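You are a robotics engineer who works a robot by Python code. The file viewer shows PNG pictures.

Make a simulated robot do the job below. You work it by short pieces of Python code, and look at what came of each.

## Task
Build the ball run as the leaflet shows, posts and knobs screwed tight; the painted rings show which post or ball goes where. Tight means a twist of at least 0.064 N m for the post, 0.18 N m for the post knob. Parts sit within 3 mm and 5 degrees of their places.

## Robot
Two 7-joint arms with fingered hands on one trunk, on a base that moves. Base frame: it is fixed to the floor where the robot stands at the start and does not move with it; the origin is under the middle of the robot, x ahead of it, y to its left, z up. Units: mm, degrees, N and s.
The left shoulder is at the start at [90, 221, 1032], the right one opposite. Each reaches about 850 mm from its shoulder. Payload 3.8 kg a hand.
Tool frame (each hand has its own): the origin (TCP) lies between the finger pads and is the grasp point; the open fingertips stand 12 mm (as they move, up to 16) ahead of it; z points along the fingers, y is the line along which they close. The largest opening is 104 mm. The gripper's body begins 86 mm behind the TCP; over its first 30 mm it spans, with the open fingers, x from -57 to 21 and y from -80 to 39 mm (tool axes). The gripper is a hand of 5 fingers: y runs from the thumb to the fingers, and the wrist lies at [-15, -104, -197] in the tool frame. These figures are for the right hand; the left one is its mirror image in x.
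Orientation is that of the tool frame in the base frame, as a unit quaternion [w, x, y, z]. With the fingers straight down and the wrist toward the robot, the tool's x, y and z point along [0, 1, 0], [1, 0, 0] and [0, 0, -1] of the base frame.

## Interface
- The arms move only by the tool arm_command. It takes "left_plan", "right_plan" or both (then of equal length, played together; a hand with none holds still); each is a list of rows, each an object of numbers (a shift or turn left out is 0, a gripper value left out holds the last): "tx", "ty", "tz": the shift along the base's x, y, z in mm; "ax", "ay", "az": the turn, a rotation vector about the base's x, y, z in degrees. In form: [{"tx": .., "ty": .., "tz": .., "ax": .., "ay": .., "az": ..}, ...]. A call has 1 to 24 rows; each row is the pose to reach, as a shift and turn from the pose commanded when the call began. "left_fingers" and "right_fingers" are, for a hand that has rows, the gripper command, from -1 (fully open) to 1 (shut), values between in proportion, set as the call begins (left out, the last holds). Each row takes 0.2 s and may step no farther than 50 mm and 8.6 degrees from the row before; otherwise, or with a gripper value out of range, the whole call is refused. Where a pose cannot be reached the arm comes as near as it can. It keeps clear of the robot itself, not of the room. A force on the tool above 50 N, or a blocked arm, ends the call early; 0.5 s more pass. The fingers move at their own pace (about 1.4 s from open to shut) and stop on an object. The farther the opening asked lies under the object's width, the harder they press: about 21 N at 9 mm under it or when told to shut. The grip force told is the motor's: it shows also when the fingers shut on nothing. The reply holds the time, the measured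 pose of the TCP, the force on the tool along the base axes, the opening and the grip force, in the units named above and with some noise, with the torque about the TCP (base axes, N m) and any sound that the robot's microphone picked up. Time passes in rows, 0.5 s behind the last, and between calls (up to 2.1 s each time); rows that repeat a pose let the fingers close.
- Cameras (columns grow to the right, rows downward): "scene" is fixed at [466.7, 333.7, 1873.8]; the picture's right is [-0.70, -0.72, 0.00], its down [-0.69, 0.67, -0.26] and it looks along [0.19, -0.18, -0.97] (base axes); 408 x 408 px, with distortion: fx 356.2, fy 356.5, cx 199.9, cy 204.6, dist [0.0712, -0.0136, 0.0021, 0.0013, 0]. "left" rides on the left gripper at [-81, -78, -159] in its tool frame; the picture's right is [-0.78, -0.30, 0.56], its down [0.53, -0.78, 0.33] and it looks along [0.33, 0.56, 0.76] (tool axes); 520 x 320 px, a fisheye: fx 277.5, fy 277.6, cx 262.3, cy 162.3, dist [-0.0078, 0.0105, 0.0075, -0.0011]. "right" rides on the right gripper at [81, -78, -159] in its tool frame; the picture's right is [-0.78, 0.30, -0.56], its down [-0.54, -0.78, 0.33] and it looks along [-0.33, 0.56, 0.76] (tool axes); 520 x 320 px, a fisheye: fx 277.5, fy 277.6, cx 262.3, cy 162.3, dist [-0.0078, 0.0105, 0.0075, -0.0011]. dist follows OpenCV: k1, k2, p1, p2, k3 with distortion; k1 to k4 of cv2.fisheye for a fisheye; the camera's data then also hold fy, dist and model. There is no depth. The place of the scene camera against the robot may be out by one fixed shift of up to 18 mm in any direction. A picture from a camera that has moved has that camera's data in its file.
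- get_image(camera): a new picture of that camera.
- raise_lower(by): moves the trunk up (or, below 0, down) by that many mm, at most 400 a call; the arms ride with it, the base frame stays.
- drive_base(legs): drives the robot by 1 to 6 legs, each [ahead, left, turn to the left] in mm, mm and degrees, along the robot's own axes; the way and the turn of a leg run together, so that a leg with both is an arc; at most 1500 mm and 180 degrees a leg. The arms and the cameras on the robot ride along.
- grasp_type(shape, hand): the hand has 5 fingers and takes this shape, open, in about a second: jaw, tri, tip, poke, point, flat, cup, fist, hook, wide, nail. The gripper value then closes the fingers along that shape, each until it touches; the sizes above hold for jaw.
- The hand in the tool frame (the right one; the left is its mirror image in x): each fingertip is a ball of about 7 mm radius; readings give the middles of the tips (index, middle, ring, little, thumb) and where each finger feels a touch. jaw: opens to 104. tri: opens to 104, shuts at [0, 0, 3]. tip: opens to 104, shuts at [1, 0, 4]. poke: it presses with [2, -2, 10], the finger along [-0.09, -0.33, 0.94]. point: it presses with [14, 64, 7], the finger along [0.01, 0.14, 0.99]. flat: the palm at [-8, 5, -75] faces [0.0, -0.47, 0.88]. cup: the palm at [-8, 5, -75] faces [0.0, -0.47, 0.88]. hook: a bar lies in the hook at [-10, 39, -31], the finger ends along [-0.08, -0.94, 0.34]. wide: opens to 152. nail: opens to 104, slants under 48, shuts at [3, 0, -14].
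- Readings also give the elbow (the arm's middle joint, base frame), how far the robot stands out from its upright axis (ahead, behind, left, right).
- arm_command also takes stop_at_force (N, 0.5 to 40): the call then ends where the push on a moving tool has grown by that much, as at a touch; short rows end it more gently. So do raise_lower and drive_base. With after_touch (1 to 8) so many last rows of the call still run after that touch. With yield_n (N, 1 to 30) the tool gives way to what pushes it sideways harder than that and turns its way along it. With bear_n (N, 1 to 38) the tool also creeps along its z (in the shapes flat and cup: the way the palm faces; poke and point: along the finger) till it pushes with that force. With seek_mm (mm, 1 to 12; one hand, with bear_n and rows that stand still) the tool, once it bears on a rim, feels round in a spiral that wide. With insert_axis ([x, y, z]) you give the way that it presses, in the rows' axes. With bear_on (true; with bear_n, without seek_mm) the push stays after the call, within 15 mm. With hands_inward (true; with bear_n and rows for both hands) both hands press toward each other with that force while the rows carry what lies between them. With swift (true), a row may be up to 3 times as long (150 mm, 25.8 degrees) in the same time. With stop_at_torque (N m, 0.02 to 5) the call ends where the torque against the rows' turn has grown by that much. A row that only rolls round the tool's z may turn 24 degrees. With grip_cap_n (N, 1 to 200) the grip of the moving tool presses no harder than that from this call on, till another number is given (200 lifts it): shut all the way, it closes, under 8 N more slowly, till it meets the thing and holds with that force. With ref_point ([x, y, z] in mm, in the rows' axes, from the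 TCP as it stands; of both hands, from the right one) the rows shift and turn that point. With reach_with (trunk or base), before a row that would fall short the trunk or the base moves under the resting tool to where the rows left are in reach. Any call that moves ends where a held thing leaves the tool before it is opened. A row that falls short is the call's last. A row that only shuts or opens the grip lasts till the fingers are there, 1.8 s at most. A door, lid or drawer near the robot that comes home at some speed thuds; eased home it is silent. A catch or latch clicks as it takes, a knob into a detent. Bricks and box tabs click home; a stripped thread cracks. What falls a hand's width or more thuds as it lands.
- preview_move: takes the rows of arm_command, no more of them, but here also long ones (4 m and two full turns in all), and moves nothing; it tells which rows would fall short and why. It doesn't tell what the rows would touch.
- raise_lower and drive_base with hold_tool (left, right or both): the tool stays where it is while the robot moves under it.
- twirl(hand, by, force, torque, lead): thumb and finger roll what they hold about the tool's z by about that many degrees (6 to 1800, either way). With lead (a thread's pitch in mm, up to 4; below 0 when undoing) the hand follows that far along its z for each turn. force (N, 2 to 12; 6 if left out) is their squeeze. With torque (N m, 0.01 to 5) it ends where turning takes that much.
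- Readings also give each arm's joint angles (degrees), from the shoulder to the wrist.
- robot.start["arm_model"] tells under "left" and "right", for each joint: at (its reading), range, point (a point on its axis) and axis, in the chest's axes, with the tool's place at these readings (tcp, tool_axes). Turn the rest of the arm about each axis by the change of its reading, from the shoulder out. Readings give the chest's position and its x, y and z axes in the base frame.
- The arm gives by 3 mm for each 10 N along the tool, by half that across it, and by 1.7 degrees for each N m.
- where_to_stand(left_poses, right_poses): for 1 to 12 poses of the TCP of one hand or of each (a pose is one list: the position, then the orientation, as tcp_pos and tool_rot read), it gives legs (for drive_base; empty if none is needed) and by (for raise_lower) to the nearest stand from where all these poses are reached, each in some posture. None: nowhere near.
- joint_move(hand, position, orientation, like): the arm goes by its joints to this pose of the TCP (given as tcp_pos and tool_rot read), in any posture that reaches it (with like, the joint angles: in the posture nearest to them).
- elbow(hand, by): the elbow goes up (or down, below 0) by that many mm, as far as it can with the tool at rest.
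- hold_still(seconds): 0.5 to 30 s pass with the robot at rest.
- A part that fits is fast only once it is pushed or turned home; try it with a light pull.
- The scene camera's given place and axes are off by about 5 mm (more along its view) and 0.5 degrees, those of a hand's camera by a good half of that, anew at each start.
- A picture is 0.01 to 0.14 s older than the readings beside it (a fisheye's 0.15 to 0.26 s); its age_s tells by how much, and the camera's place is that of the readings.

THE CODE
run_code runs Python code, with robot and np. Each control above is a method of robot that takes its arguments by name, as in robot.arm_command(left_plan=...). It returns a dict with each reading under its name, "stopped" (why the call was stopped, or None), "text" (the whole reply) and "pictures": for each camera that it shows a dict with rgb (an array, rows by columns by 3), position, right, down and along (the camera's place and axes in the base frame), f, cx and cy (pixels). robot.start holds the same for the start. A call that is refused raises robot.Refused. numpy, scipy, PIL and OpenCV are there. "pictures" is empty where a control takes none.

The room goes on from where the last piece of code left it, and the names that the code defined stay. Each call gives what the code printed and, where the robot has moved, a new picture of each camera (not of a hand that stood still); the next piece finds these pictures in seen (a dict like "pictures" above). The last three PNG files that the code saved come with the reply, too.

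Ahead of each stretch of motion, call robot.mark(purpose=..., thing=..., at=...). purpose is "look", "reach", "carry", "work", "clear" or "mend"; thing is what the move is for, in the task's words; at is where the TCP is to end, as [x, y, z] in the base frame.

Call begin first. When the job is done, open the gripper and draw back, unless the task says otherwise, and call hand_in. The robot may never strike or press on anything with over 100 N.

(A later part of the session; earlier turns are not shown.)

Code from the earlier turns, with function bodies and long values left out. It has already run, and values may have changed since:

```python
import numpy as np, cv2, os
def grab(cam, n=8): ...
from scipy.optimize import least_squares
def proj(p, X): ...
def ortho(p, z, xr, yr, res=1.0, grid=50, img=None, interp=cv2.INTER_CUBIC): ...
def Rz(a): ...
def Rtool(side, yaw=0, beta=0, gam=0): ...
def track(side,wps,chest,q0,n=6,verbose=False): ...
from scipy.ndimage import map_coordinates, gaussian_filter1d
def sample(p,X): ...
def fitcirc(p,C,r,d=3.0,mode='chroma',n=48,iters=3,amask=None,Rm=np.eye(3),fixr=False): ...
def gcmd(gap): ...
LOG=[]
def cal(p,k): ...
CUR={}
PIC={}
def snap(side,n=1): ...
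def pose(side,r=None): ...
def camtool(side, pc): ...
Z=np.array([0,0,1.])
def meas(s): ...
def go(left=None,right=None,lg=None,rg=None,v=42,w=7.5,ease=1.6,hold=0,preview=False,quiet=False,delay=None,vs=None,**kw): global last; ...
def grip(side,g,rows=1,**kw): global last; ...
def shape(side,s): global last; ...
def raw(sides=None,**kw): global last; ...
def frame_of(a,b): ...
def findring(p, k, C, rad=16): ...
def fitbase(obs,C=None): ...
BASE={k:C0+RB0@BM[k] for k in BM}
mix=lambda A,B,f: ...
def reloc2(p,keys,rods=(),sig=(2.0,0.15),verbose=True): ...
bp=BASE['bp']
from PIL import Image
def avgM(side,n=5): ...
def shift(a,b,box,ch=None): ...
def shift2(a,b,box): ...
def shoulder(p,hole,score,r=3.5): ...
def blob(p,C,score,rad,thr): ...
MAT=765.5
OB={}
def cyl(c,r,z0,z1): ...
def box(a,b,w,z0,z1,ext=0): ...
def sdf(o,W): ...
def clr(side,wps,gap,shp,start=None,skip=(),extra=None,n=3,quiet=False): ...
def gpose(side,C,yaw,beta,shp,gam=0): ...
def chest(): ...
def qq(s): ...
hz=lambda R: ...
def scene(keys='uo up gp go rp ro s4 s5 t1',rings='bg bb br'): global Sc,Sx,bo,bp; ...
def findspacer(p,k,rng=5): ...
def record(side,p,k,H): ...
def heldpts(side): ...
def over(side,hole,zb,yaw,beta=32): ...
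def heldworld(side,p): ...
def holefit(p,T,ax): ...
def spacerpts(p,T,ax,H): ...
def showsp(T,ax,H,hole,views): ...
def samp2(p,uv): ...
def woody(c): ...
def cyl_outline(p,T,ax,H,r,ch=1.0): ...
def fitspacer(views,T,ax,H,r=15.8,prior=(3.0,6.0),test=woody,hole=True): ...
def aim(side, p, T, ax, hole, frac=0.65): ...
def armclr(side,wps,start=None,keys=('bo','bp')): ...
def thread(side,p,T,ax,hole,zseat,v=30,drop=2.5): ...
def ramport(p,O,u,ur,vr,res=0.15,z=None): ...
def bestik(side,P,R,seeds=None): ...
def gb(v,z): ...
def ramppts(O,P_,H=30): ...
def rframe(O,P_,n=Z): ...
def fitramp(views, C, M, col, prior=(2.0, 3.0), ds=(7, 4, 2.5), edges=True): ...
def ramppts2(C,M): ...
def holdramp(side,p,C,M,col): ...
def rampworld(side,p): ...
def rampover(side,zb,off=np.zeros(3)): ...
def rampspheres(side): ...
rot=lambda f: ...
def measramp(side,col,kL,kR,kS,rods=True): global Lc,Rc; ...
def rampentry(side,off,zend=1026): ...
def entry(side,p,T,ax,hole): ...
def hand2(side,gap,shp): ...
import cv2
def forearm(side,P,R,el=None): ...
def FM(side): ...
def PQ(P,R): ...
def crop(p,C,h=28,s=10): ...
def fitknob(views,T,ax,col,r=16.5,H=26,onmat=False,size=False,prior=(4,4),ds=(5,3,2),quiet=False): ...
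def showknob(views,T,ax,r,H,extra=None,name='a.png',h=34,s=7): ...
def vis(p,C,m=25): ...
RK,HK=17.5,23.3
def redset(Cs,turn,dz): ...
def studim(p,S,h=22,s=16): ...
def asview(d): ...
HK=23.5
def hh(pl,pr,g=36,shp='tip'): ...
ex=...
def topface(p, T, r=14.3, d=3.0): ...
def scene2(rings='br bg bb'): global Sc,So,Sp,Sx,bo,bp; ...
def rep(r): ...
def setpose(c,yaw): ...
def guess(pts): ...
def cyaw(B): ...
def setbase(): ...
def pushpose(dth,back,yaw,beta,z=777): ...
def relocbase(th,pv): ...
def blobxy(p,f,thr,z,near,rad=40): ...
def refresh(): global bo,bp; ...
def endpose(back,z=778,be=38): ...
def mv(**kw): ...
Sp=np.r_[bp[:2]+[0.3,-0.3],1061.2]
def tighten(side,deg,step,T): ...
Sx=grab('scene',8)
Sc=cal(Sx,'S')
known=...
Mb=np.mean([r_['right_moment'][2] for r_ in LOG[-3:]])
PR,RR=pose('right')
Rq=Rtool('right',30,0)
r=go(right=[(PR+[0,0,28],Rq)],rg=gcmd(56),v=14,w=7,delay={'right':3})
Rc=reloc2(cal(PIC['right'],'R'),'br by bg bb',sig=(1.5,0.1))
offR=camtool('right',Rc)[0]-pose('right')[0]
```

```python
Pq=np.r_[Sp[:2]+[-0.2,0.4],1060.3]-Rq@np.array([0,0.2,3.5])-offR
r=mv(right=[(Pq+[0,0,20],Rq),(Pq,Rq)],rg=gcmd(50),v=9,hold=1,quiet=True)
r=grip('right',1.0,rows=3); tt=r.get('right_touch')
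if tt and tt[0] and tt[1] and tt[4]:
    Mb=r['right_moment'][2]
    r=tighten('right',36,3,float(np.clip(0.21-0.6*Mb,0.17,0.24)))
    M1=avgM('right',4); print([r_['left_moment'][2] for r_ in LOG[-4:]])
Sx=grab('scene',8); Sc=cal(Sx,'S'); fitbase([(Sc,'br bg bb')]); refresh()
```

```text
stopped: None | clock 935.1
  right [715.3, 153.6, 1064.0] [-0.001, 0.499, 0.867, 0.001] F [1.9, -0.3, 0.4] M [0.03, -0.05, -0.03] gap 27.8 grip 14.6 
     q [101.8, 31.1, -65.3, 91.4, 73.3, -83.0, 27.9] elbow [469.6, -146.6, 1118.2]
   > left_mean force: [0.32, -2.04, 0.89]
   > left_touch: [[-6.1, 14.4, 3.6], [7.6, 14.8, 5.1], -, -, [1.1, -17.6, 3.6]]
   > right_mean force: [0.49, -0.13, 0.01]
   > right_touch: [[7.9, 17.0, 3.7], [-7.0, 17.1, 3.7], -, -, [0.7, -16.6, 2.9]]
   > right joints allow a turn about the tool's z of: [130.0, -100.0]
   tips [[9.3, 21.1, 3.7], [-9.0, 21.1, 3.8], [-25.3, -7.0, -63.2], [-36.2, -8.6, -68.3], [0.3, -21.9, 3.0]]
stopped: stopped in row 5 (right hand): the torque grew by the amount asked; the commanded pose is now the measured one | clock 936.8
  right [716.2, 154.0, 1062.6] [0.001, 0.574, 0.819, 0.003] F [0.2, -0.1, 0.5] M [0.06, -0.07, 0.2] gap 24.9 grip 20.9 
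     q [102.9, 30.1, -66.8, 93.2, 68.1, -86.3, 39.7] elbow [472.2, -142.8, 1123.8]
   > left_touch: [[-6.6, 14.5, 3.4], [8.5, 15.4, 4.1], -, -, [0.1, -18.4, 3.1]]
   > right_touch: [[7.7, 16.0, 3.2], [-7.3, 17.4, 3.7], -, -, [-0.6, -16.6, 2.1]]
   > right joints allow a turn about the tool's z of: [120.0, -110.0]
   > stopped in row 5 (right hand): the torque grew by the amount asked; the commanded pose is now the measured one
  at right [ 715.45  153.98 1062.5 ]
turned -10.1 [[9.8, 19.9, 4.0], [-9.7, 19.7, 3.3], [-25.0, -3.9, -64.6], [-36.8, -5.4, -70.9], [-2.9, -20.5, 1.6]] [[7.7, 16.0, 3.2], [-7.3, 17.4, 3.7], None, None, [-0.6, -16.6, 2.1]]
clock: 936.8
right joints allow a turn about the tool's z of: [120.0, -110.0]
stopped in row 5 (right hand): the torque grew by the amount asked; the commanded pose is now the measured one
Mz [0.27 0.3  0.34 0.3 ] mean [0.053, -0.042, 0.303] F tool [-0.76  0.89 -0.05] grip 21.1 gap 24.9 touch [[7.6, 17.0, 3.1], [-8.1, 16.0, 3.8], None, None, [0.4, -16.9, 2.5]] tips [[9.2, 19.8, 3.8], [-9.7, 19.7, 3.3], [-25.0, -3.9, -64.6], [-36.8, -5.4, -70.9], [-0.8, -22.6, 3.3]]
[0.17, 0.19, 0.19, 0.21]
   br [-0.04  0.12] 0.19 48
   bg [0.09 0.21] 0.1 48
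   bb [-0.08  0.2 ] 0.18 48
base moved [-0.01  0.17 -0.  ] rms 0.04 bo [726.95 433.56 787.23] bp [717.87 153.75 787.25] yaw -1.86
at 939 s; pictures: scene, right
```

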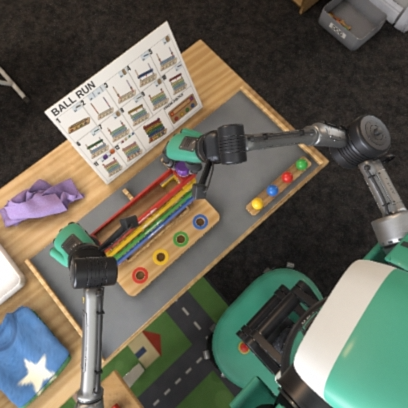

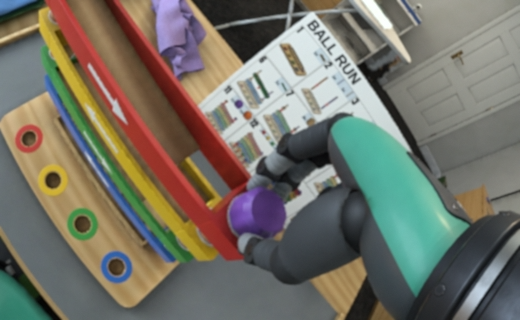

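```python
robot.mark(purpose='clear',thing='post knobs',at=(pose('right')[0]+[0,0,35]).round().tolist())
r=raw(left_plan=[dict(tx=0)],right_plan=[dict(tx=0)],left_fingers=gcmd(56),right_fingers=gcmd(56),grip_cap_n=6)
CUR['left']=meas('left'); CUR['right']=meas('right')
OB['kp']=cyl(bp,18,1047,1072.5)
BF={'y':lambda c:np.minimum(c[...,0],c[...,1])-c[...,2],'b':lambda c:c[...,2]-c[...,0],'r':lambda c:c[...,0]-np.maximum(c[...,1],c[...,2]),'g':lambda c:c[...,1]-np.maximum(c[...,0],c[...,2])}
def fitball(views,C,k,r=18.0,fixr=True,z=None,quiet=False,ds=(5,2.5)):
    C0=C.copy(); A=np.arange(48)*2*np.pi/48
    for d in ds:
        obs=[]
        for p in views:
            v=C-p['position']; D=np.linalg.norm(v); v/=D; e1=np.cross(v,[0,1,0.]); e1/=np.linalg.norm(e1); e2=np.cross(v,e1); N=np.cos(A)[:,None]*e1+np.sin(A)[:,None]*e2
            dd=max(d,1.8*D/p['f']); ss=np.arange(-dd-2,dd+2.01,0.1); Q=C+N[:,None]*(r+ss)[None,:,None]; c=np.nan_to_num(sample(p,Q)); f=BF[k](c)/(c.sum(-1)+60)*255
            fi,fo=f[:,:10].mean(1),f[:,-10:].mean(1); g=-np.gradient(gaussian_filter1d(BF[k](c),4,axis=1),axis=1); j=g.argmax(1); ok=(fi>35)&(fo<fi*0.55)&(np.abs(ss[j])<dd)
            W=Q[np.arange(48),j][ok]-p['position']; obs.append((p,W/np.linalg.norm(W,axis=1)[:,None],D/p['f']*0.35))
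        def unp(x): c=C+x[:3]; return (c if z is None else np.r_[c[:2],z]),(r if fixr else r+x[3])
        def res(x):
            c,rr=unp(x); e=np.concatenate([(np.linalg.norm(np.cross(W,c-p['position']),axis=1)-rr)/s for p,W,s in obs]); return np.r_[np.sign(e)*np.sqrt(np.log1p(e*e)),(c-C0)/6,x*1e-3]
        s=least_squares(res,np.zeros(4)); C,r=unp(s.x)
    if not quiet: print('ball',k,C,'r',round(r,2),[len(o[1]) for o in obs],'rms',np.sqrt((s.fun**2).mean()).round(2))
    return C,r
BALL={'y':np.array([551,7,794.]),'b':np.array([548,-57,794.]),'r':np.array([546,-122,794.]),'g':np.array([543,-186,794.])}
for k in BALL: BALL[k],_=fitball([Sc],BALL[k],k,z=794.,fixr=False)
# the poke hand as spheres (right-hand axes; mirrored for the left)
_hand2=hand2
def hand2(side,gap,shp):
    if shp!='poke': return _hand2(side,gap,shp)
    S=np.array([(2.6,0.3,3.4,7.5),(4,5,-10,8),(6,14,-28,9),(9,26,-48,11),(10,28,-65,13),(-35,15,-80,24),(-2,15,-80,24),(-12,22,-42,14),(-30,22,-44,14),(-46,20,-50,13),(0,-25,-50,22),(6,-38,-75,18),(-35,-15,-105,23),(-2,-15,-105,23),(-15,-55,-132,38),(-15,-80,-165,42),(-15,-104,-197,55),(81,-78,-159,33),(45,-85,-170,15),(-49,28,-72,12)],float)
    if side=='left': S[:,0]*=-1
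    return S
PL,RL=pose('left'); hg=BASE['bg']; dv=np.array([-60,-48,0.])
for yaw in (10,25,38):
    Rp=Rtool('left',yaw,0); Pp=np.r_[hg[:2],783]-Rp@np.array([-2.6,0.3,3.4])
    print(yaw); clr('left',[(Pp,Rp)],0,'poke',start=(Pp+[0,0,40],Rp),skip=('base',),n=3); o=track('left',[(Pp+[-20,30,150],Rp),(Pp,Rp),(Pp+dv*1.2,Rp)],chest(),qq('left')); print([(round(x[1]),round(x[2])) for x in o],o[-1][3].round())
```

```text
stopped: None | clock 940.6
  left [728.0, 432.7, 1062.6] [0.001, 0.666, 0.746, 0.005] F [-0.4, 0.3, -0.4] M [-0.02, 0.0, 0.0] gap 56.3 grip 0.1 
     q [121.0, 55.3, -90.2, 98.5, 75.5, -80.1, 50.1] elbow [381.6, 646.9, 1164.8]
  right [716.0, 154.0, 1062.8] [0.0, 0.577, 0.817, -0.001] F [0.8, 0.0, 0.0] M [-0.01, 0.01, 0.0] gap 55.2 grip 0.1 
     q [103.1, 29.8, -67.0, 92.9, 68.0, -86.9, 40.1] elbow [471.8, -143.6, 1123.4]
   > left_mean force: [0.07, -0.06, 0.51]
   > right_mean force: [0.47, -0.37, -0.21]
   > left joints allow a turn about the tool's z of: [120.0, -110.0]
   > right joints allow a turn about the tool's z of: [120.0, -110.0]
  at left [ 727.93  432.69 1062.67]
  at right [ 715.99  154.03 1062.94]
ball y [555.31  10.12 794.  ] r 17.2 [41] rms 0.6
ball b [552.52 -55.28 794.  ] r 16.97 [48] rms 0.35
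ball r [ 550.24 -119.59  794.  ] r 16.79 [48] rms 0.47
ball g [ 547.63 -184.38  794.  ] r 16.49 [48] rms 0.21
10
left mat 10 @1.00 [-3, 0, 3] | blue 14 @0.80 [-10, 28, -65] | green 14 @0.00 [-10, 28, -65]
[(0, 20), (0, 31), (0, 20)] [ 454.  525. 1017.]
25
left mat 10 @1.00 [-3, 0, 3] | blue 14 @0.80 [-10, 28, -65] | green 14 @0.00 [-10, 28, -65]
[(0, 22), (0, 23), (0, 16)] [ 476.  492. 1054.]
38
left mat 10 @1.00 [-3, 0, 3] | blue 16 @0.80 [-10, 28, -65] | green 16 @0.00 [-10, 28, -65]
[(0, 18), (0, 19), (0, 14)] [ 486.  462. 1080.]
at 941 s; pictures: scene, right, left
```

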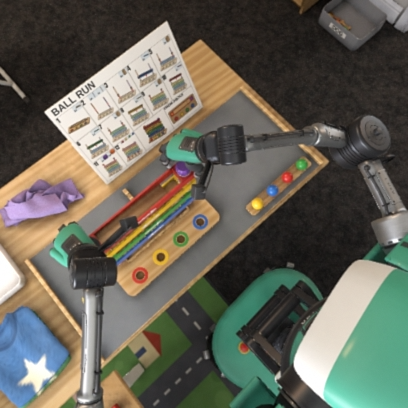

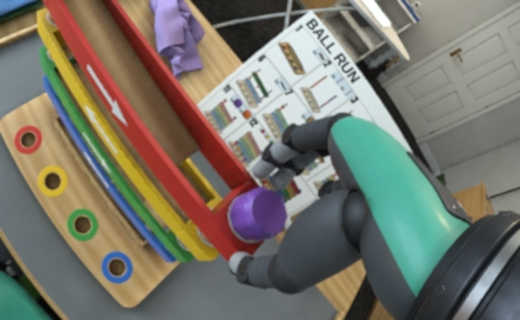

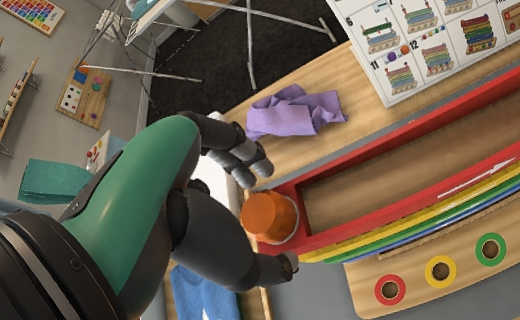

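```python
for k,n in (('y','ball_y'),('b','ball_b'),('r','ball_r'),('g','ball_g')): OB[n]=cyl(BALL[k],17,765.5,811)
OB['rack']=box([557,44],[546,-212],42,765.5,782)
PL,RL=pose('left'); PR,RR=pose('right')
Rp=Rtool('left',36,0); Pp=np.r_[hg[:2],783]-Rp@np.array([-2.6,0.3,3.4])
wL=[(PL+[-3,0,42],RL),(np.array([615,375,1100.]),mix(RL,Rp,.4)),(np.array([595,290,960.]),Rp),(Pp+[-35,0,85],Rp)]
Pg,Rg=gpose('right',BALL['g'],10,12,'tri')
wR=[(PR+[-3,-3,42],RR),(np.array([640,20,1075.]),mix(RR,Rg,.4)),(np.array([570,-150,930.]),Rg),(Pg+[0,0,42],Rg)]
c1=clr('left',wL,56,'tri',n=4); a1=armclr('left',wL); c2=clr('right',wR,56,'tri',n=4); a2=armclr('right',wR); clr('right',[(Pg,Rg)],48,'tri',start=wR[-1],skip=('ball_g',),n=4); clr('left',[],104,'tri',start=wL[-1],n=2)
pv=go(left=wL,right=wR,preview=True)
if all(d>12 or k in('ko','kp','red') for d,k,_,_ in c1+c2) and all(d>3 for d,_,_,_ in c1+c2) and min(a1,a2)>15 and 'every row is in reach' in pv['text']:
    robot.mark(purpose='reach',thing='green ball',at=Pg.round().tolist())
    r=mv(left=wL,right=wR,vs={'left':(36,7),'right':(40,7)})
    robot.mark(purpose='mend',thing='base of the ball run',at=Pp.round().tolist())
    shape('left','poke')
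    snap('left',3); snap('right',3); Sx=grab('scene',8); Sc=cal(Sx,'S'); Rc=cal(PIC['right'],'R'); Lc=cal(PIC['left'],'L')
    for k in 'grby':
        if vis(Rc,BALL[k],15): fitball([Rc,Sc],BALL[k],k,r=17,fixr=False)
    Image.fromarray(cv2.resize(PIC['left']['rgb'].astype(np.uint8),None,fx=2.4,fy=2.4,interpolation=cv2.INTER_CUBIC)).save('c.png')
```

```text
left red 7 @0.00 [0, -35, 3] | ko 9 @0.00 [0, -35, 3] | bo 20 @0.00 [0, -35, 3] | green 35 @1.00 [-12, 50, -38]
left forearm 147 red 1.0 joint margin 14 ik err 0.0
right red 4 @0.00 [8, 35, 4] | kp 8 @0.02 [-9, 35, 4] | bp 20 @0.01 [-9, 35, 4] | ball_g 22 @1.00 [-9, 35, 4]
right forearm 169 kp 0.0 joint margin 18 ik err 0.0
right rack 8 @1.00 [-9, 31, 4] | mat 19 @1.00 [-9, 31, 4] | ball_r 33 @0.70 [8, 31, 4] | rimR 39 @1.00 [-26, 8, -34]
left green 26 @0.00 [-8, 66, -22] | blue 31 @0.00 [-8, 66, -9]
15 rows; every row is in reach
stopped: None | clock 944.8
  left [602.7, 258.6, 873.0] [0.0, 0.453, 0.891, 0.0] F [-0.2, 0.3, 0.0] M [0.01, 0.02, -0.01] gap 56.3 grip 0.0 
     q [110.7, 28.1, -105.0, 117.4, 62.7, -97.9, 125.3] elbow [470.1, 537.3, 1142.9]
  right [546.8, -184.4, 840.5] [-0.079, 0.639, 0.762, 0.07] F [1.2, 0.0, 0.2] M [0.0, -0.01, 0.0] gap 55.8 grip 0.1 
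     q [72.4, 108.4, -79.5, 123.0, 98.6, -33.5, 3.2] elbow [153.3, -304.7, 1139.1]
   > left joints allow a turn about the tool's z of: [270.0, -60.0]
   > right joints allow a turn about the tool's z of: [150.0, -180.0]
  at left [603.49 257.89 872.56] err [-0.63 -0.17  1.16] [-0.   -0.03  0.07]
  at right [ 547.1  -184.73  840.39] err [-0.35  0.4   1.06] [ 0.1  -0.15  0.01]
shape left poke None [[-2.1, 6.2, 5.9], [9.3, -3.7, -42.3], [25.1, -6.9, -50.2], [39.1, -7.7, -55.7], [-10.1, 1.5, -38.7]]
ball g [ 547.32 -187.94  788.44] r 17.7 [45, 48] rms 0.76
ball r [ 549.87 -122.36  788.69] r 17.75 [48, 48] rms 0.62
ball b [552.07 -57.12 789.21] r 17.77 [48, 48] rms 0.52
ball y [555.07   8.81 788.52] r 17.57 [42, 44] rms 0.63
at 946 s; pictures: scene, right, left, c.png
```

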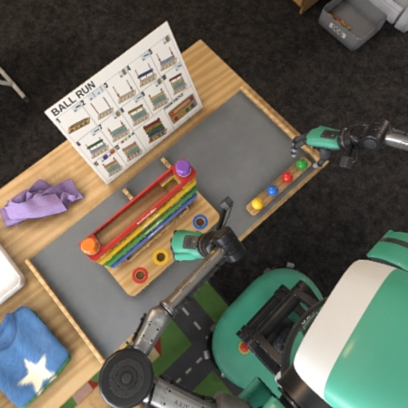

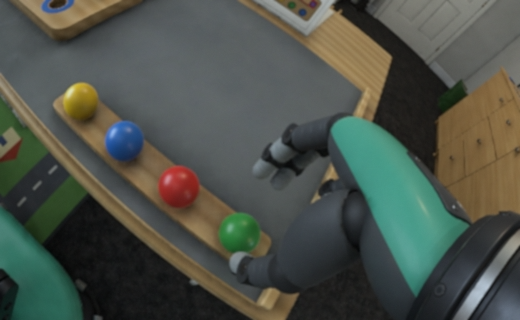

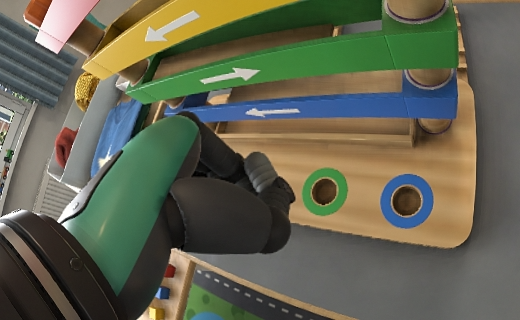

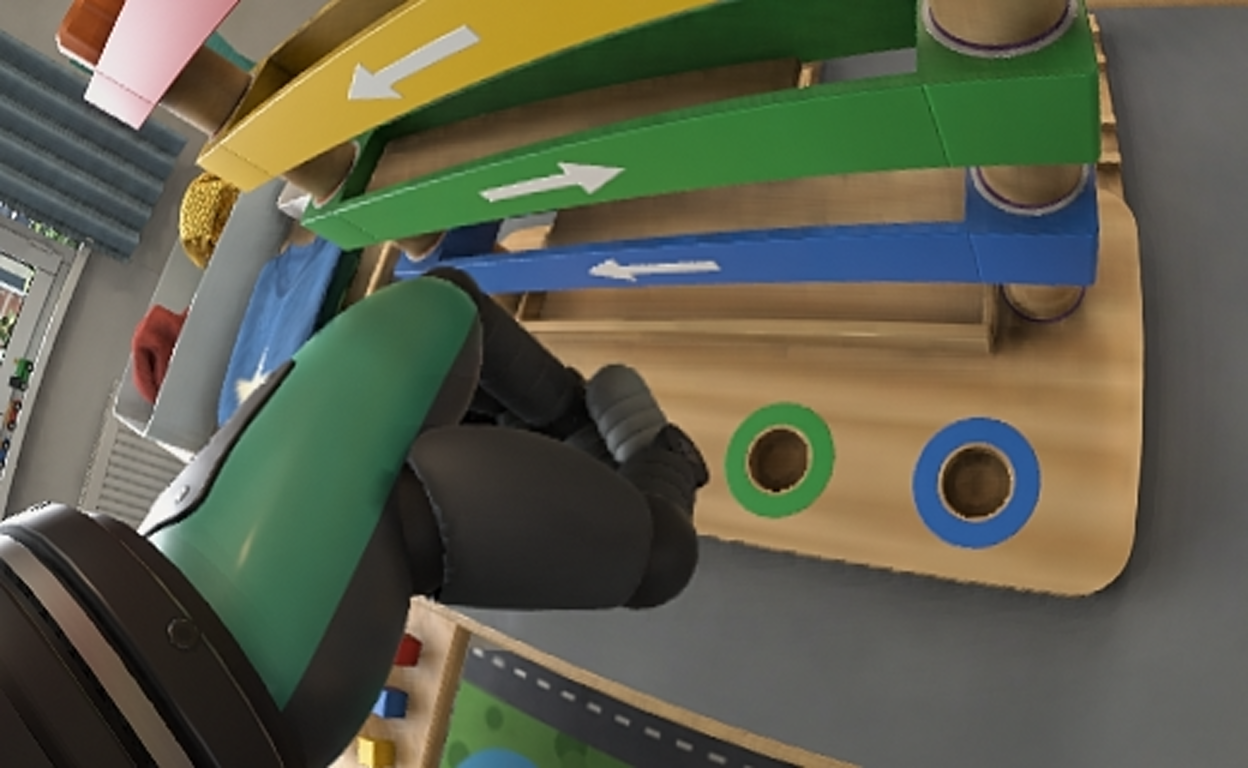

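```python
RB=17.6; ZB=788.6
for k in 'grby': BALL[k],_=fitball([Rc,Sc],np.r_[BALL[k][:2],ZB],k,r=RB,z=ZB,quiet=True)
for k,n in (('y','ball_y'),('b','ball_b'),('r','ball_r'),('g','ball_g')): OB[n]=cyl(BALL[k],17.6,765.5,ZB+RB)
OB['rack']=box([557,44],[546,-218],42,765.5,776.5)
Cg_,_=fitball([Rc],BALL['g'],'g',r=RB,z=ZB); offR=camtool('right',Rc)[0]-pose('right')[0]
Pg,Rg=gpose('right',Cg_+[0,0,0.5],10,12,'tri'); Pg=Pg-offR*[1,1,0]
c2=clr('right',[(Pg,Rg)],48,'tri',skip=('ball_g',),n=3)
f=findring(Lc,'bg',BASE['bg']); hgL=f['C']; offL=camtool('left',Lc)[0]-pose('left')[0]; print(hgL-BASE['bg'],offL,offR)
fh=fitcirc(Lc,hgL,10.5,4,'dark'); print('hole r',fh and fh['r'])
Ph_=np.r_[hgL[:2],803]-Rp@np.array([-2.4,3,4.5])-offL
c1=clr('left',[(Ph_+[-8,0,25],Rp),(Ph_,Rp)],0,'poke',n=3)
if c1[0][0]>6 and c2[0][0]>3:
    r=mv(left=[(Ph_+[-8,0,25],Rp),(Ph_,Rp)],right=[(Pg,Rg)],rg=gcmd(48),v=16,hold=2); print(r['left_fingertips'])
    r=grip('right',1.0,rows=1); print(r['left_fingertips'])
    snap('left',3); snap('right',3); Lc=cal(PIC['left'],'L'); Rc=cal(PIC['right'],'R')
    t,R=camtool('left',Lc); print('tip',t+R@np.array(r['left_fingertips'][0]),'hole',hgL)
    Image.fromarray(cv2.resize(PIC['left']['rgb'].astype(np.uint8),None,fx=2.4,fy=2.4,interpolation=cv2.INTER_CUBIC)).save('c.png')
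```

```text
ball g [ 547.31 -187.88  788.6 ] r 17.6 [45] rms 0.71
right rack 8 @1.00 [-9, 31, 4] | mat 14 @1.00 [-9, 31, 4] | ball_r 32 @0.58 [8, 31, 4]
[-0.02  0.4   0.  ] [-0.21 -0.72  0.96] [-0.25  0.19  1.16]
hole r 12.863262001609701
left base 8 @1.00 [-3, 0, 3] | blue 19 @1.00 [-10, 28, -65] | green 23 @0.83 [-10, 28, -65]
stopped: None | clock 948.3
  left [637.5, 257.3, 806.0] [0.0, 0.453, 0.891, 0.0] F [1.2, -0.1, -0.1] M [0.0, -0.01, -0.01] gap 0.0 grip 0.0 
     q [104.6, 24.8, -110.5, 107.9, 55.6, -90.4, 124.3] elbow [481.4, 518.6, 1109.8]
  right [548.2, -188.0, 792.2] [-0.081, 0.639, 0.762, 0.066] F [0.0, 0.2, -0.1] M [0.0, -0.01, -0.04] gap 47.8 grip 0.0 
     q [68.9, 104.7, -83.8, 119.5, 95.6, -27.0, 2.4] elbow [171.2, -311.5, 1127.7]
   > left_mean force: [0.24, -0.17, 0.44]
   > right_mean force: [-0.06, -0.18, -0.27]
   > left joints allow a turn about the tool's z of: [80.0, -70.0]
   > right joints allow a turn about the tool's z of: [0.0, 0.0]
  at left [637.17 257.96 806.41] err [-0.07  0.53 -0.14] [ 0.   -0.02  0.07]
  at right [ 547.72 -188.68  792.57] err [0.34 0.13 0.14] [-0.03  0.09  0.02]
[[-2.7, 1.3, 3.5], [8.8, -4.5, -46.7], [24.8, -7.3, -54.9], [36.7, -9.0, -61.6], [-5.5, -3.8, -40.4]]
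stopped: None | clock 949.6
  right [548.0, -188.0, 792.0] [-0.082, 0.639, 0.762, 0.067] F [-0.2, -0.3, 0.2] M [0.0, 0.0, 0.01] gap 31.2 grip 5.9 
     q [68.9, 104.7, -83.9, 119.5, 95.6, -27.0, 2.4] elbow [173.1, -313.5, 1129.0]
   > left_mean force: [-0.14, 0.05, -0.02]
   > right_mean force: [0.32, 0.05, -0.06]
   > right_touch: [[7.1, 16.0, 3.1], [-6.7, 15.8, 3.1], -, -, [-0.7, -19.5, 3.3]]
   > right joints allow a turn about the tool's z of: [0.0, 0.0]
   tips [[8.2, 20.7, 4.5], [-8.8, 20.9, 4.4], [-25.3, -6.9, -58.1], [-36.3, -7.6, -64.3], [0.0, -24.4, 2.9]]
[[-2.7, 1.3, 3.5], [8.8, -4.5, -46.7], [24.8, -7.3, -54.9], [36.7, -9.0, -61.6], [-5.5, -3.8, -40.4]]
tip [639.54 257.73 803.14] hole [640.87 256.53 787.23]
at 950 s; pictures: scene, right, left, c.png
```

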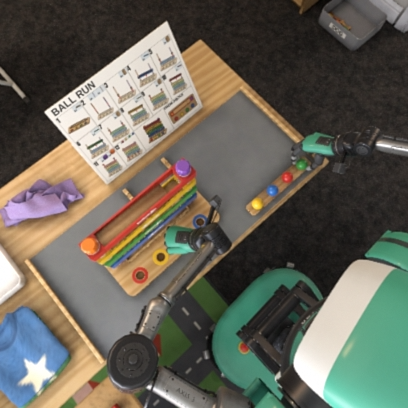

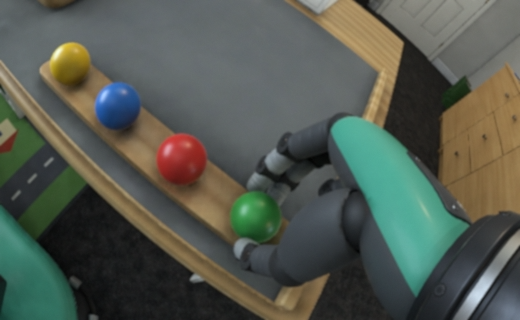

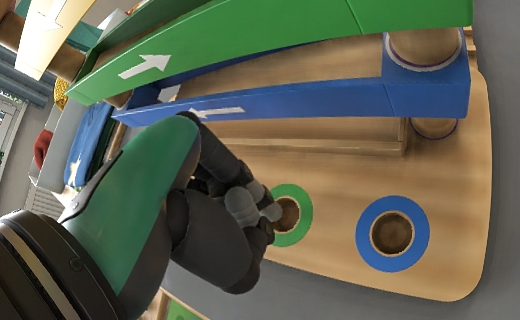

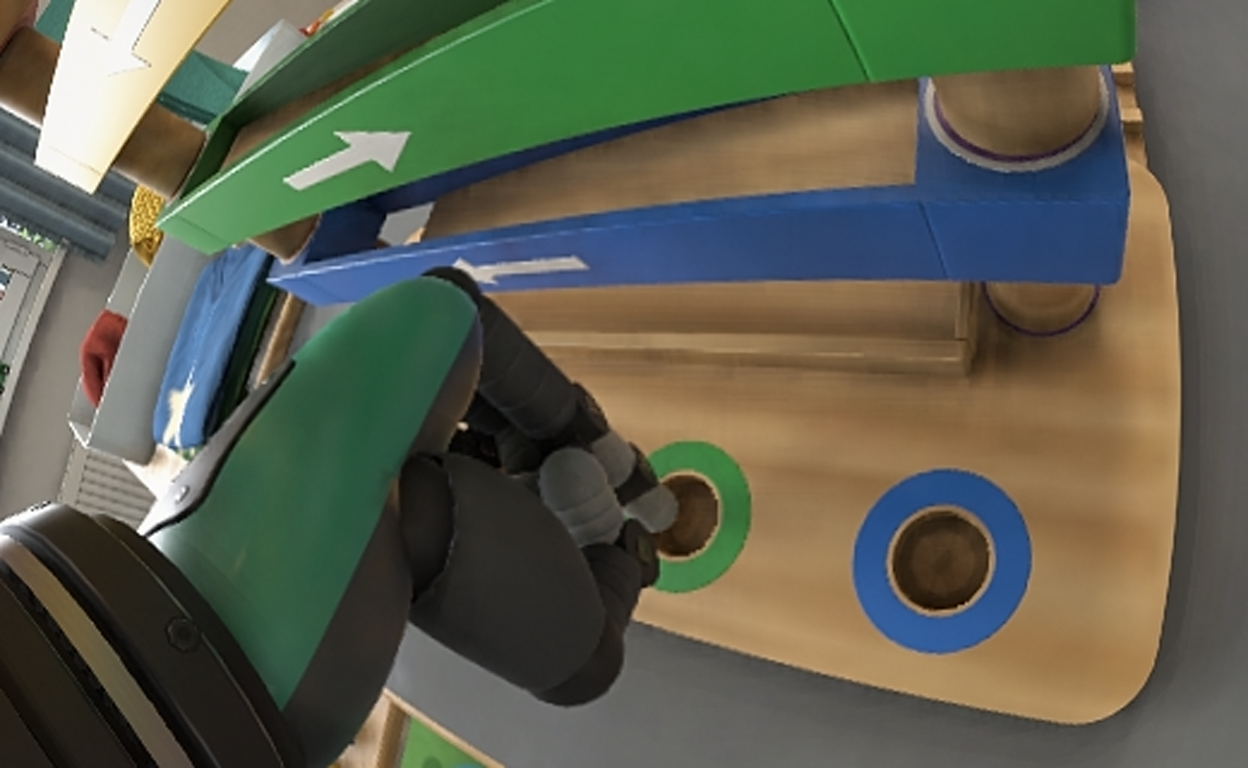

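```python
PL,RL=pose('left'); tip=t+R@np.array([-2.7,1.0,3.5]); ud=np.array([-60,-46,0.]); ud/=np.linalg.norm(ud)
dlt=np.r_[hgL[:2]+ud[:2]*2.5,780.5]-tip; print(dlt)
robot.mark(purpose='mend',thing='base of the ball run',at=(PL+dlt).round().tolist())
r=go(left=[(PL+dlt*[1,1,0.35],RL),(PL+dlt,RL)],v=4,ease=1.0,stop_at_force=3,hold=1); print(r.get('left_touch'),r['left_fingertips'][0])
snap('left',3); Lc=cal(PIC['left'],'L'); t,R=camtool('left',Lc); print('tip',t+R@np.array(r['left_fingertips'][0]))
Image.fromarray(cv2.resize(PIC['left']['rgb'][100:300,160:420].astype(np.uint8),None,fx=4.5,fy=4.5,interpolation=cv2.INTER_CUBIC)).save('c.png')
```

```text
[ -0.42  -2.55 -22.64]
stopped: stopped in row 6 (left hand): the force on the tool changed by as much as was asked; the commanded pose now lies on the row's line, as far along as the tool got | clock 951.4
  left [638.0, 255.8, 792.8] [0.0, 0.453, 0.891, 0.0] F [0.4, -0.7, 0.5] M [0.01, -0.05, -0.02] gap 0.0 grip 0.0 
     q [102.9, 23.7, -110.9, 106.5, 54.2, -89.8, 125.0] elbow [481.1, 512.7, 1099.4]
   > right_touch: [[7.5, 16.1, 3.9], [-6.7, 15.0, 3.0], -, -, [0.6, -19.8, 2.5]]
   > left joints allow a turn about the tool's z of: [90.0, -70.0]
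   > stopped in row 6 (left hand): the force on the tool changed by as much as was asked; the commanded pose now lies on the row's line, as far along as the tool got
  at left [637.59 254.42 792.73] err [ 0.84 -1.05  8.97] [ 0.01 -0.03  0.05]
None [-2.7, 1.3, 3.5]
tip [639.96 252.09 789.2 ]
at 951 s; pictures: scene, left, c.png
```

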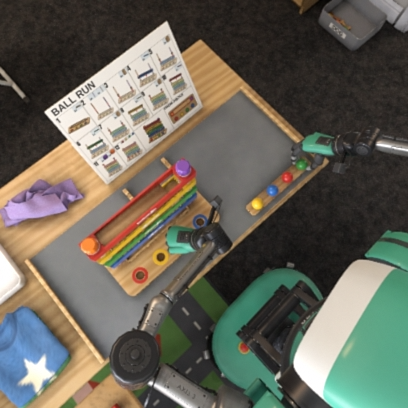

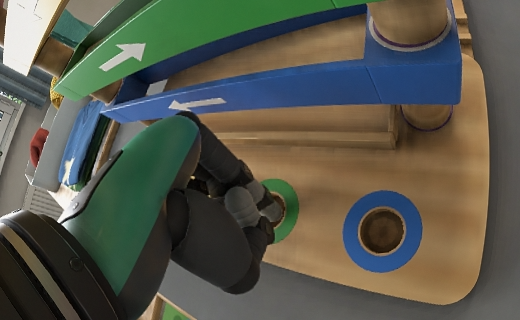

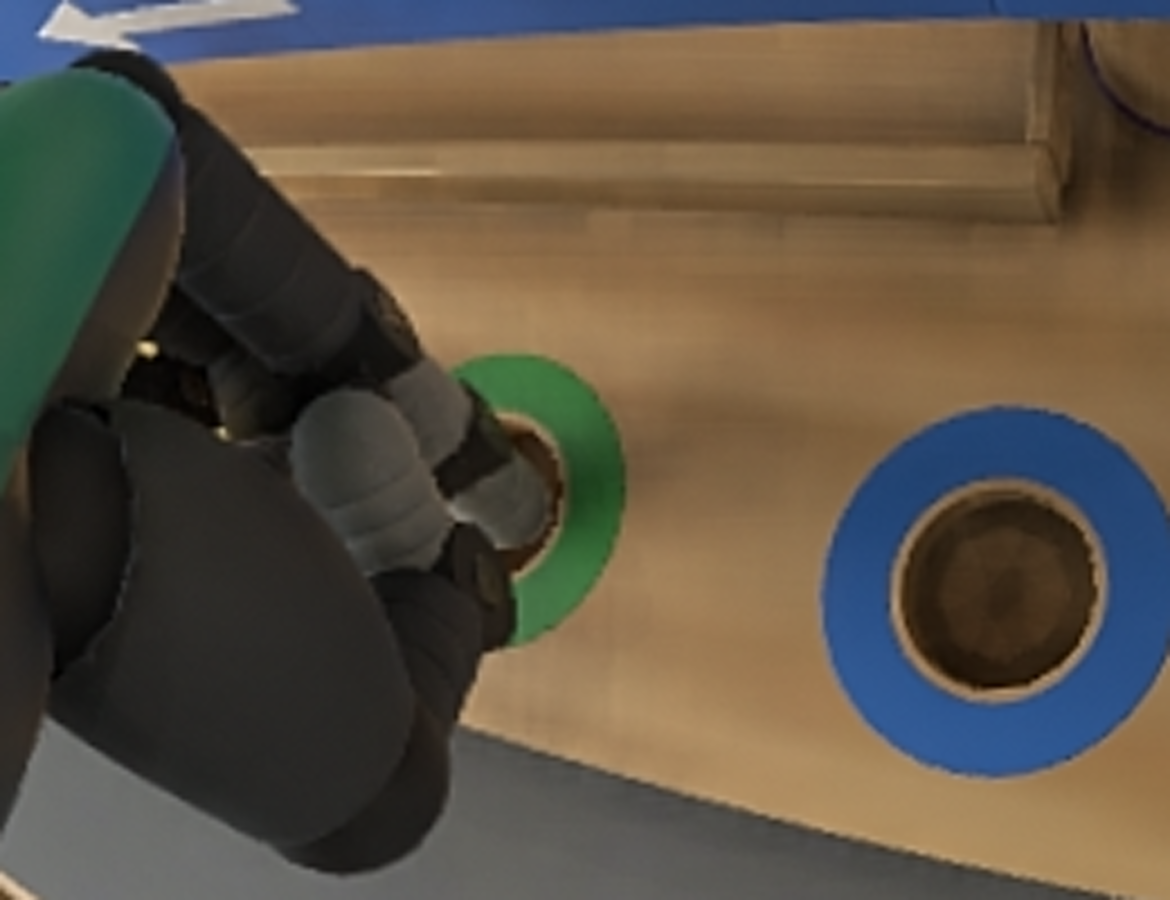

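```python
def setbase():
    c0,R0_=frame_of(BASE['bo'],BASE['bp']); P=lambda x,y:c0+R0_@np.array([x,y,0.])
    OB['base']=box(P(-37,-181),P(-37,181),160,MAT,787.3); OB['tray']=box(P(0,-121),P(0,121),54,MAT,803)
    OB['bo']=cyl(BASE['bo'],7,787,1061.5); OB['bp']=cyl(BASE['bp'],7,787,1061.5)
    OB['sp1']=cyl(BASE['bp'],16,787,1018); OB['sp2']=cyl(BASE['bo'],16,787,1018); OB['ko']=cyl(BASE['bo'],18,1047,1072.5); OB['kp']=cyl(BASE['bp'],18,1047,1072.5)
refresh(); c2,a2=cyaw(BASE); CUR['left']=meas('left'); PL,RL=pose('left')
cc=c2+Rz(a2)@np.array([23,161,0])
for yaw,be in ((-32,30),(-28,28),(-36,25)):
    Rn=Rtool('left',yaw,be); n=np.array([np.sin(np.radians(-yaw)),np.cos(np.radians(-yaw)),0])
    cp=lambda back,z=777.5:(np.r_[(cc+n*(21.7+back))[:2],z]-Rn@np.array([0,-0.8,3.5]),Rn)
    wL=[(PL+[-4,0,35],RL),(np.array([600,370,860.]),mix(RL,Rn,.25)),(np.array([635,520,875.]),mix(RL,Rn,.7)),cp(35,835)]
    print(yaw,be,cp(0)[0].round()); c1=clr('left',wL,0,'poke',n=4); armclr('left',wL+[cp(16)]); clr('left',[],104,'tip',start=wL[-1],n=2); clr('left',[cp(16)],18,'tip',start=wL[-1],n=3); clr('left',[],18,'tip',start=cp(-5),n=5)
    pv=go(left=wL+[cp(16),(cp(0)[0]+[-56,-50,0],Rn)],preview=True)
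```

```text
-32 30 [764. 473. 781.]
left base -5 @0.00 [-3, 0, 3] | mat 16 @0.00 [-3, 0, 3] | blue 17 @0.00 [-10, 28, -65] | green 21 @0.06 [-10, 28, -65]
left forearm 112 yellow 0.0 joint margin 12 ik err 0.0
left mat 62 @0.00 [0, 59, 4] | red 65 @0.00 [-81, -78, -159]
left mat 4 @1.00 [0, 16, 4] | base 7 @1.00 [0, 16, 4] | sp2 45 @1.00 [0, -16, 3]
left base -5 @0.00 [0, -16, 3] | mat 4 @0.00 [0, 16, 4] | sp2 25 @0.00 [0, -16, 3] | yellow 31 @0.00 [-81, -78, -159] | bo 34 @0.00 [0, -16, 3]
18 rows; every row is in reach
-28 28 [762. 474. 781.]
left base -5 @0.00 [-3, 0, 3] | mat 16 @0.00 [-3, 0, 3] | blue 17 @0.00 [-10, 28, -65] | green 21 @0.07 [-10, 28, -65]
left forearm 112 yellow 0.0 joint margin 12 ik err 0.0
left red 57 @0.00 [-81, -78, -159] | mat 62 @0.00 [0, 59, 4]
left mat 4 @1.00 [0, 16, 4] | base 6 @1.00 [0, 16, 4] | yellow 40 @1.00 [-81, -78, -159]
left base -6 @0.00 [0, -16, 3] | mat 4 @0.00 [0, 16, 4] | yellow 23 @0.00 [-81, -78, -159] | sp2 24 @0.00 [0, -16, 3] | bo 33 @0.00 [0, -16, 3]
18 rows; every row is in reach
-36 25 [765. 472. 781.]
left base -5 @0.00 [-3, 0, 3] | mat 16 @0.00 [-3, 0, 3] | blue 17 @0.00 [-10, 28, -65] | green 21 @0.06 [-10, 28, -65]
left forearm 112 yellow 0.0 joint margin 12 ik err 0.0
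left red 54 @0.00 [-81, -78, -159] | sp2 59 @0.00 [-81, -78, -159]
left mat 4 @1.00 [0, 16, 4] | base 8 @1.00 [0, 16, 4] | yellow 39 @1.00 [-81, -78, -159]
left base -5 @0.00 [0, -16, 3] | mat 4 @0.00 [0, 16, 4] | yellow 22 @0.00 [-81, -78, -159] | sp2 26 @0.00 [0, -16, 3] | blue 32 @0.00 [2, 15, -80]
18 rows; every row is in reach
at 951 s; pictures: scene
```

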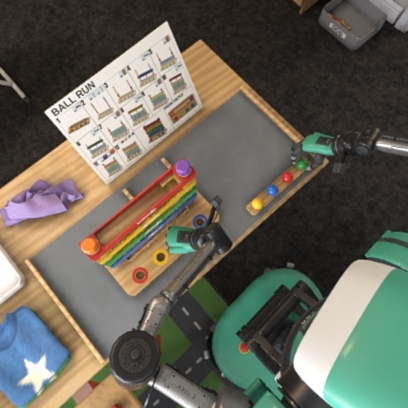

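```python
yaw,be=-32,30; Rn=Rtool('left',yaw,be); n=np.array([np.sin(np.radians(-yaw)),np.cos(np.radians(-yaw)),0])
cp=lambda back,z=778:(np.r_[(cc+n*(21.7+back))[:2],z]-Rn@np.array([0,-0.8,3.5]),Rn)
wL=[(PL+[-4,0,35],RL),(np.array([600,370,860.]),mix(RL,Rn,.25)),(np.array([635,520,875.]),mix(RL,Rn,.7)),cp(30,830)]
robot.mark(purpose='mend',thing='base of the ball run',at=cp(0)[0].round().tolist())
r=mv(left=wL,v=36)
shape('left','tip')
r=mv(left=[cp(22,812)],lg=gcmd(18),v=5,ease=1.0,hold=1,quiet=True)
r=mv(left=[cp(14)],v=12,hold=1); print(r['left_fingertips'],r.get('right_touch'))
snap('left',3); Lc=cal(PIC['left'],'L')
im=np.array(Image.fromarray(Lc['rgb']).resize((1300,800),Image.BICUBIC))
E=np.array([cc+20*np.array([np.cos(a),np.sin(a),0])+[0,0,z] for a in np.radians(np.arange(-10,101,10)) for z in (0,-20)])
for u in (proj(Lc,E)+0.5)*2.5: cv2.circle(im,(int(u[0]),int(u[1])),1,(0,255,255),-1)
Image.fromarray(im).save('a.png')
```

```text
stopped: None | clock 955.7
  left [780.2, 500.1, 831.2] [0.123, 0.845, 0.468, -0.227] F [-0.2, 0.1, -0.4] M [0.0, -0.02, 0.0] gap 0.0 grip 0.1 
     q [92.0, 39.6, -98.3, 32.4, 146.2, -69.2, -44.4] elbow [439.9, 586.2, 1059.6]
   > right_touch: [[7.1, 16.1, 3.6], [-6.1, 15.9, 2.4], -, -, [1.2, -19.9, 3.1]]
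   > left joints allow a turn about the tool's z of: [0.0, -110.0]
  at left [780.29 500.02 831.57] err [ 0.67  1.29 -1.46] [ 0.12  0.11 -0.07]
shape left tip None [[-0.6, 57.5, 2.5], [8.8, -4.5, -46.7], [24.8, -7.3, -54.9], [36.7, -9.0, -61.6], [0.2, -56.4, 2.1]]
stopped: None | clock 960.7
  left [769.9, 484.9, 781.1] [0.128, 0.846, 0.467, -0.225] F [-0.5, -0.2, -0.4] M [-0.03, -0.01, 0.03] gap 18.7 grip 0.1 
     q [84.0, 40.5, -89.7, 36.8, 140.5, -64.1, -45.1] elbow [432.4, 591.0, 1032.0]
   > right_touch: [[7.0, 16.4, 5.0], [-5.5, 14.5, 2.9], -, -, [1.1, -19.3, 3.5]]
   > left joints allow a turn about the tool's z of: [10.0, -120.0]
  at left [770.7  485.11 780.94] err [-0.44 -0.06 -0.09] [-0.08 -0.13 -0.04]
[[-1.3, 15.9, 4.3], [8.8, -4.5, -46.7], [25.6, -7.2, -55.6], [37.5, -8.1, -61.2], [0.2, -16.8, 3.0]] [[7.0, 16.4, 5.0], [-5.5, 14.5, 2.9], None, None, [1.1, -19.3, 3.5]]
at 961 s; pictures: scene, left, a.png
```

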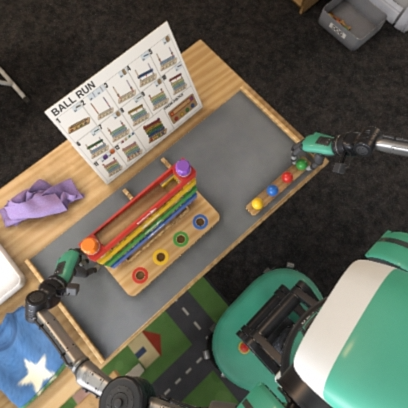

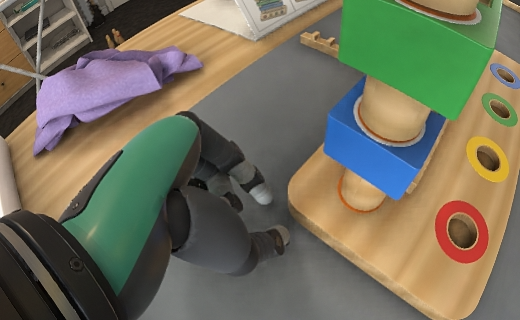

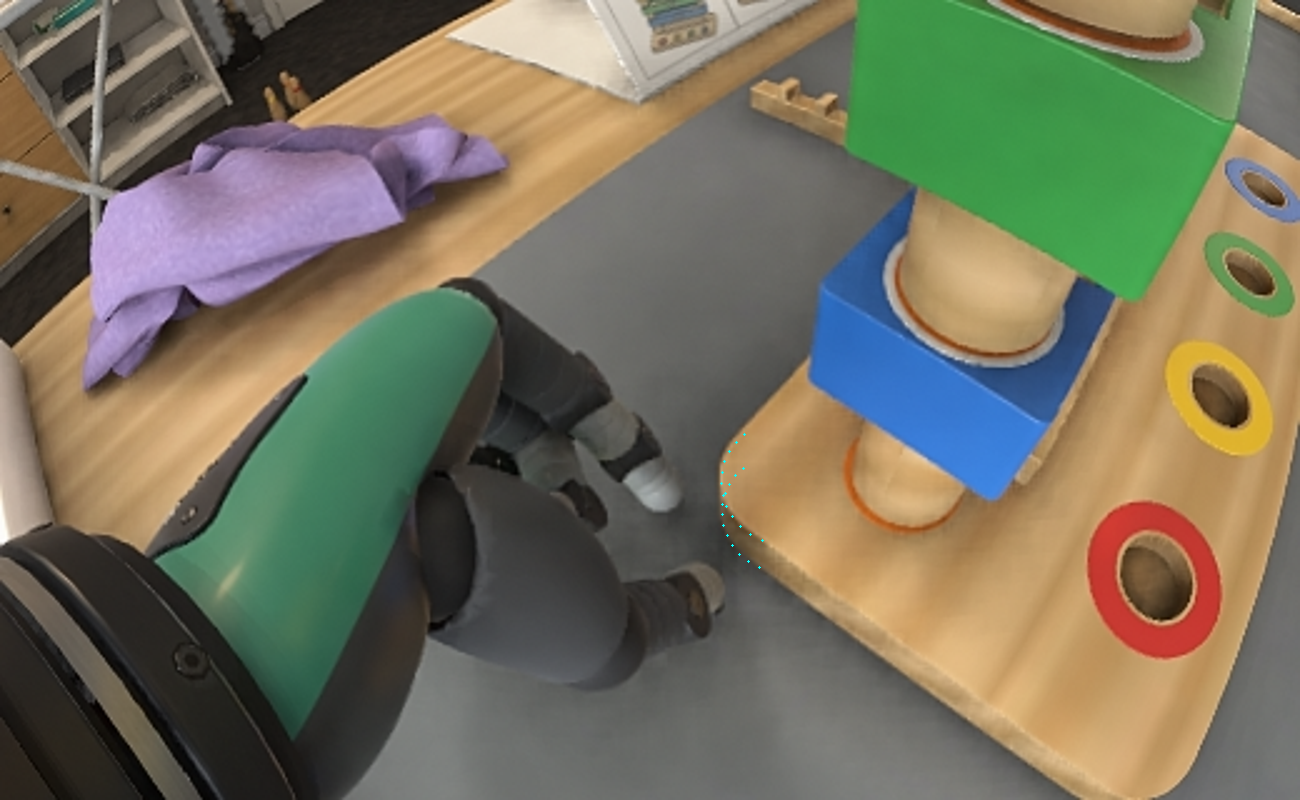

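```python
P0=cp(0)[0]; w=[(P0-n*4,Rn),(P0-n*5+[-50,-46,0],Rz(4)@Rn)]
robot.mark(purpose='mend',thing='base of the ball run',at=w[-1][0].round().tolist())
r=go(left=w,v=5,ease=1.0,stop_at_force=30,hold=1); print(r.get('left_touch'))
Sx=grab('scene',8); Sc=cal(Sx,'S')
Image.fromarray(ortho(Sc,787.2,(500,820),(-20,500),0.5,50)).save('a.png')
b=blobxy(Sc,lambda c:c[...,0]-np.maximum(c[...,1],c[...,2]),90,787.2,BASE['br']+[-45,-50,0],rad=55); print(b)
b2=blobxy(Sc,lambda c:c[...,2]-np.maximum(c[...,1],c[...,0]),40,787.2,BASE['bb']+[-20,-50,0],rad=45); print(b2)
```

```text
stopped: None | clock 965.2
  left [715.1, 430.3, 782.3] [0.133, 0.828, 0.499, -0.218] F [5.2, 11.8, 1.1] M [0.09, -0.02, -0.11] gap 20.3 grip 4.9 
     q [86.5, 57.8, -96.0, 75.6, 133.2, -43.0, -26.4] elbow [374.6, 651.2, 1054.7]
   > left_touch: [[-2.4, 14.6, 6.4], -, -, -, [4.0, -19.8, 5.9]]
   > right_touch: [[7.7, 15.8, 4.6], [-7.8, 16.5, 3.0], -, -, [0.9, -18.1, 1.5]]
   > left joints allow a turn about the tool's z of: [60.0, -150.0]
  at left [715.13 430.84 782.04] err [4.06 7.79 1.01] [ 0.28 -0.31  0.14]
[[-2.4, 14.6, 6.4], None, None, None, [4.0, -19.8, 5.9]]
(np.float64(6.174445865975205), array([604.51, 371.32, 787.2 ]), np.int32(131))
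None
at 965 s; pictures: scene, right, left, a.png
```

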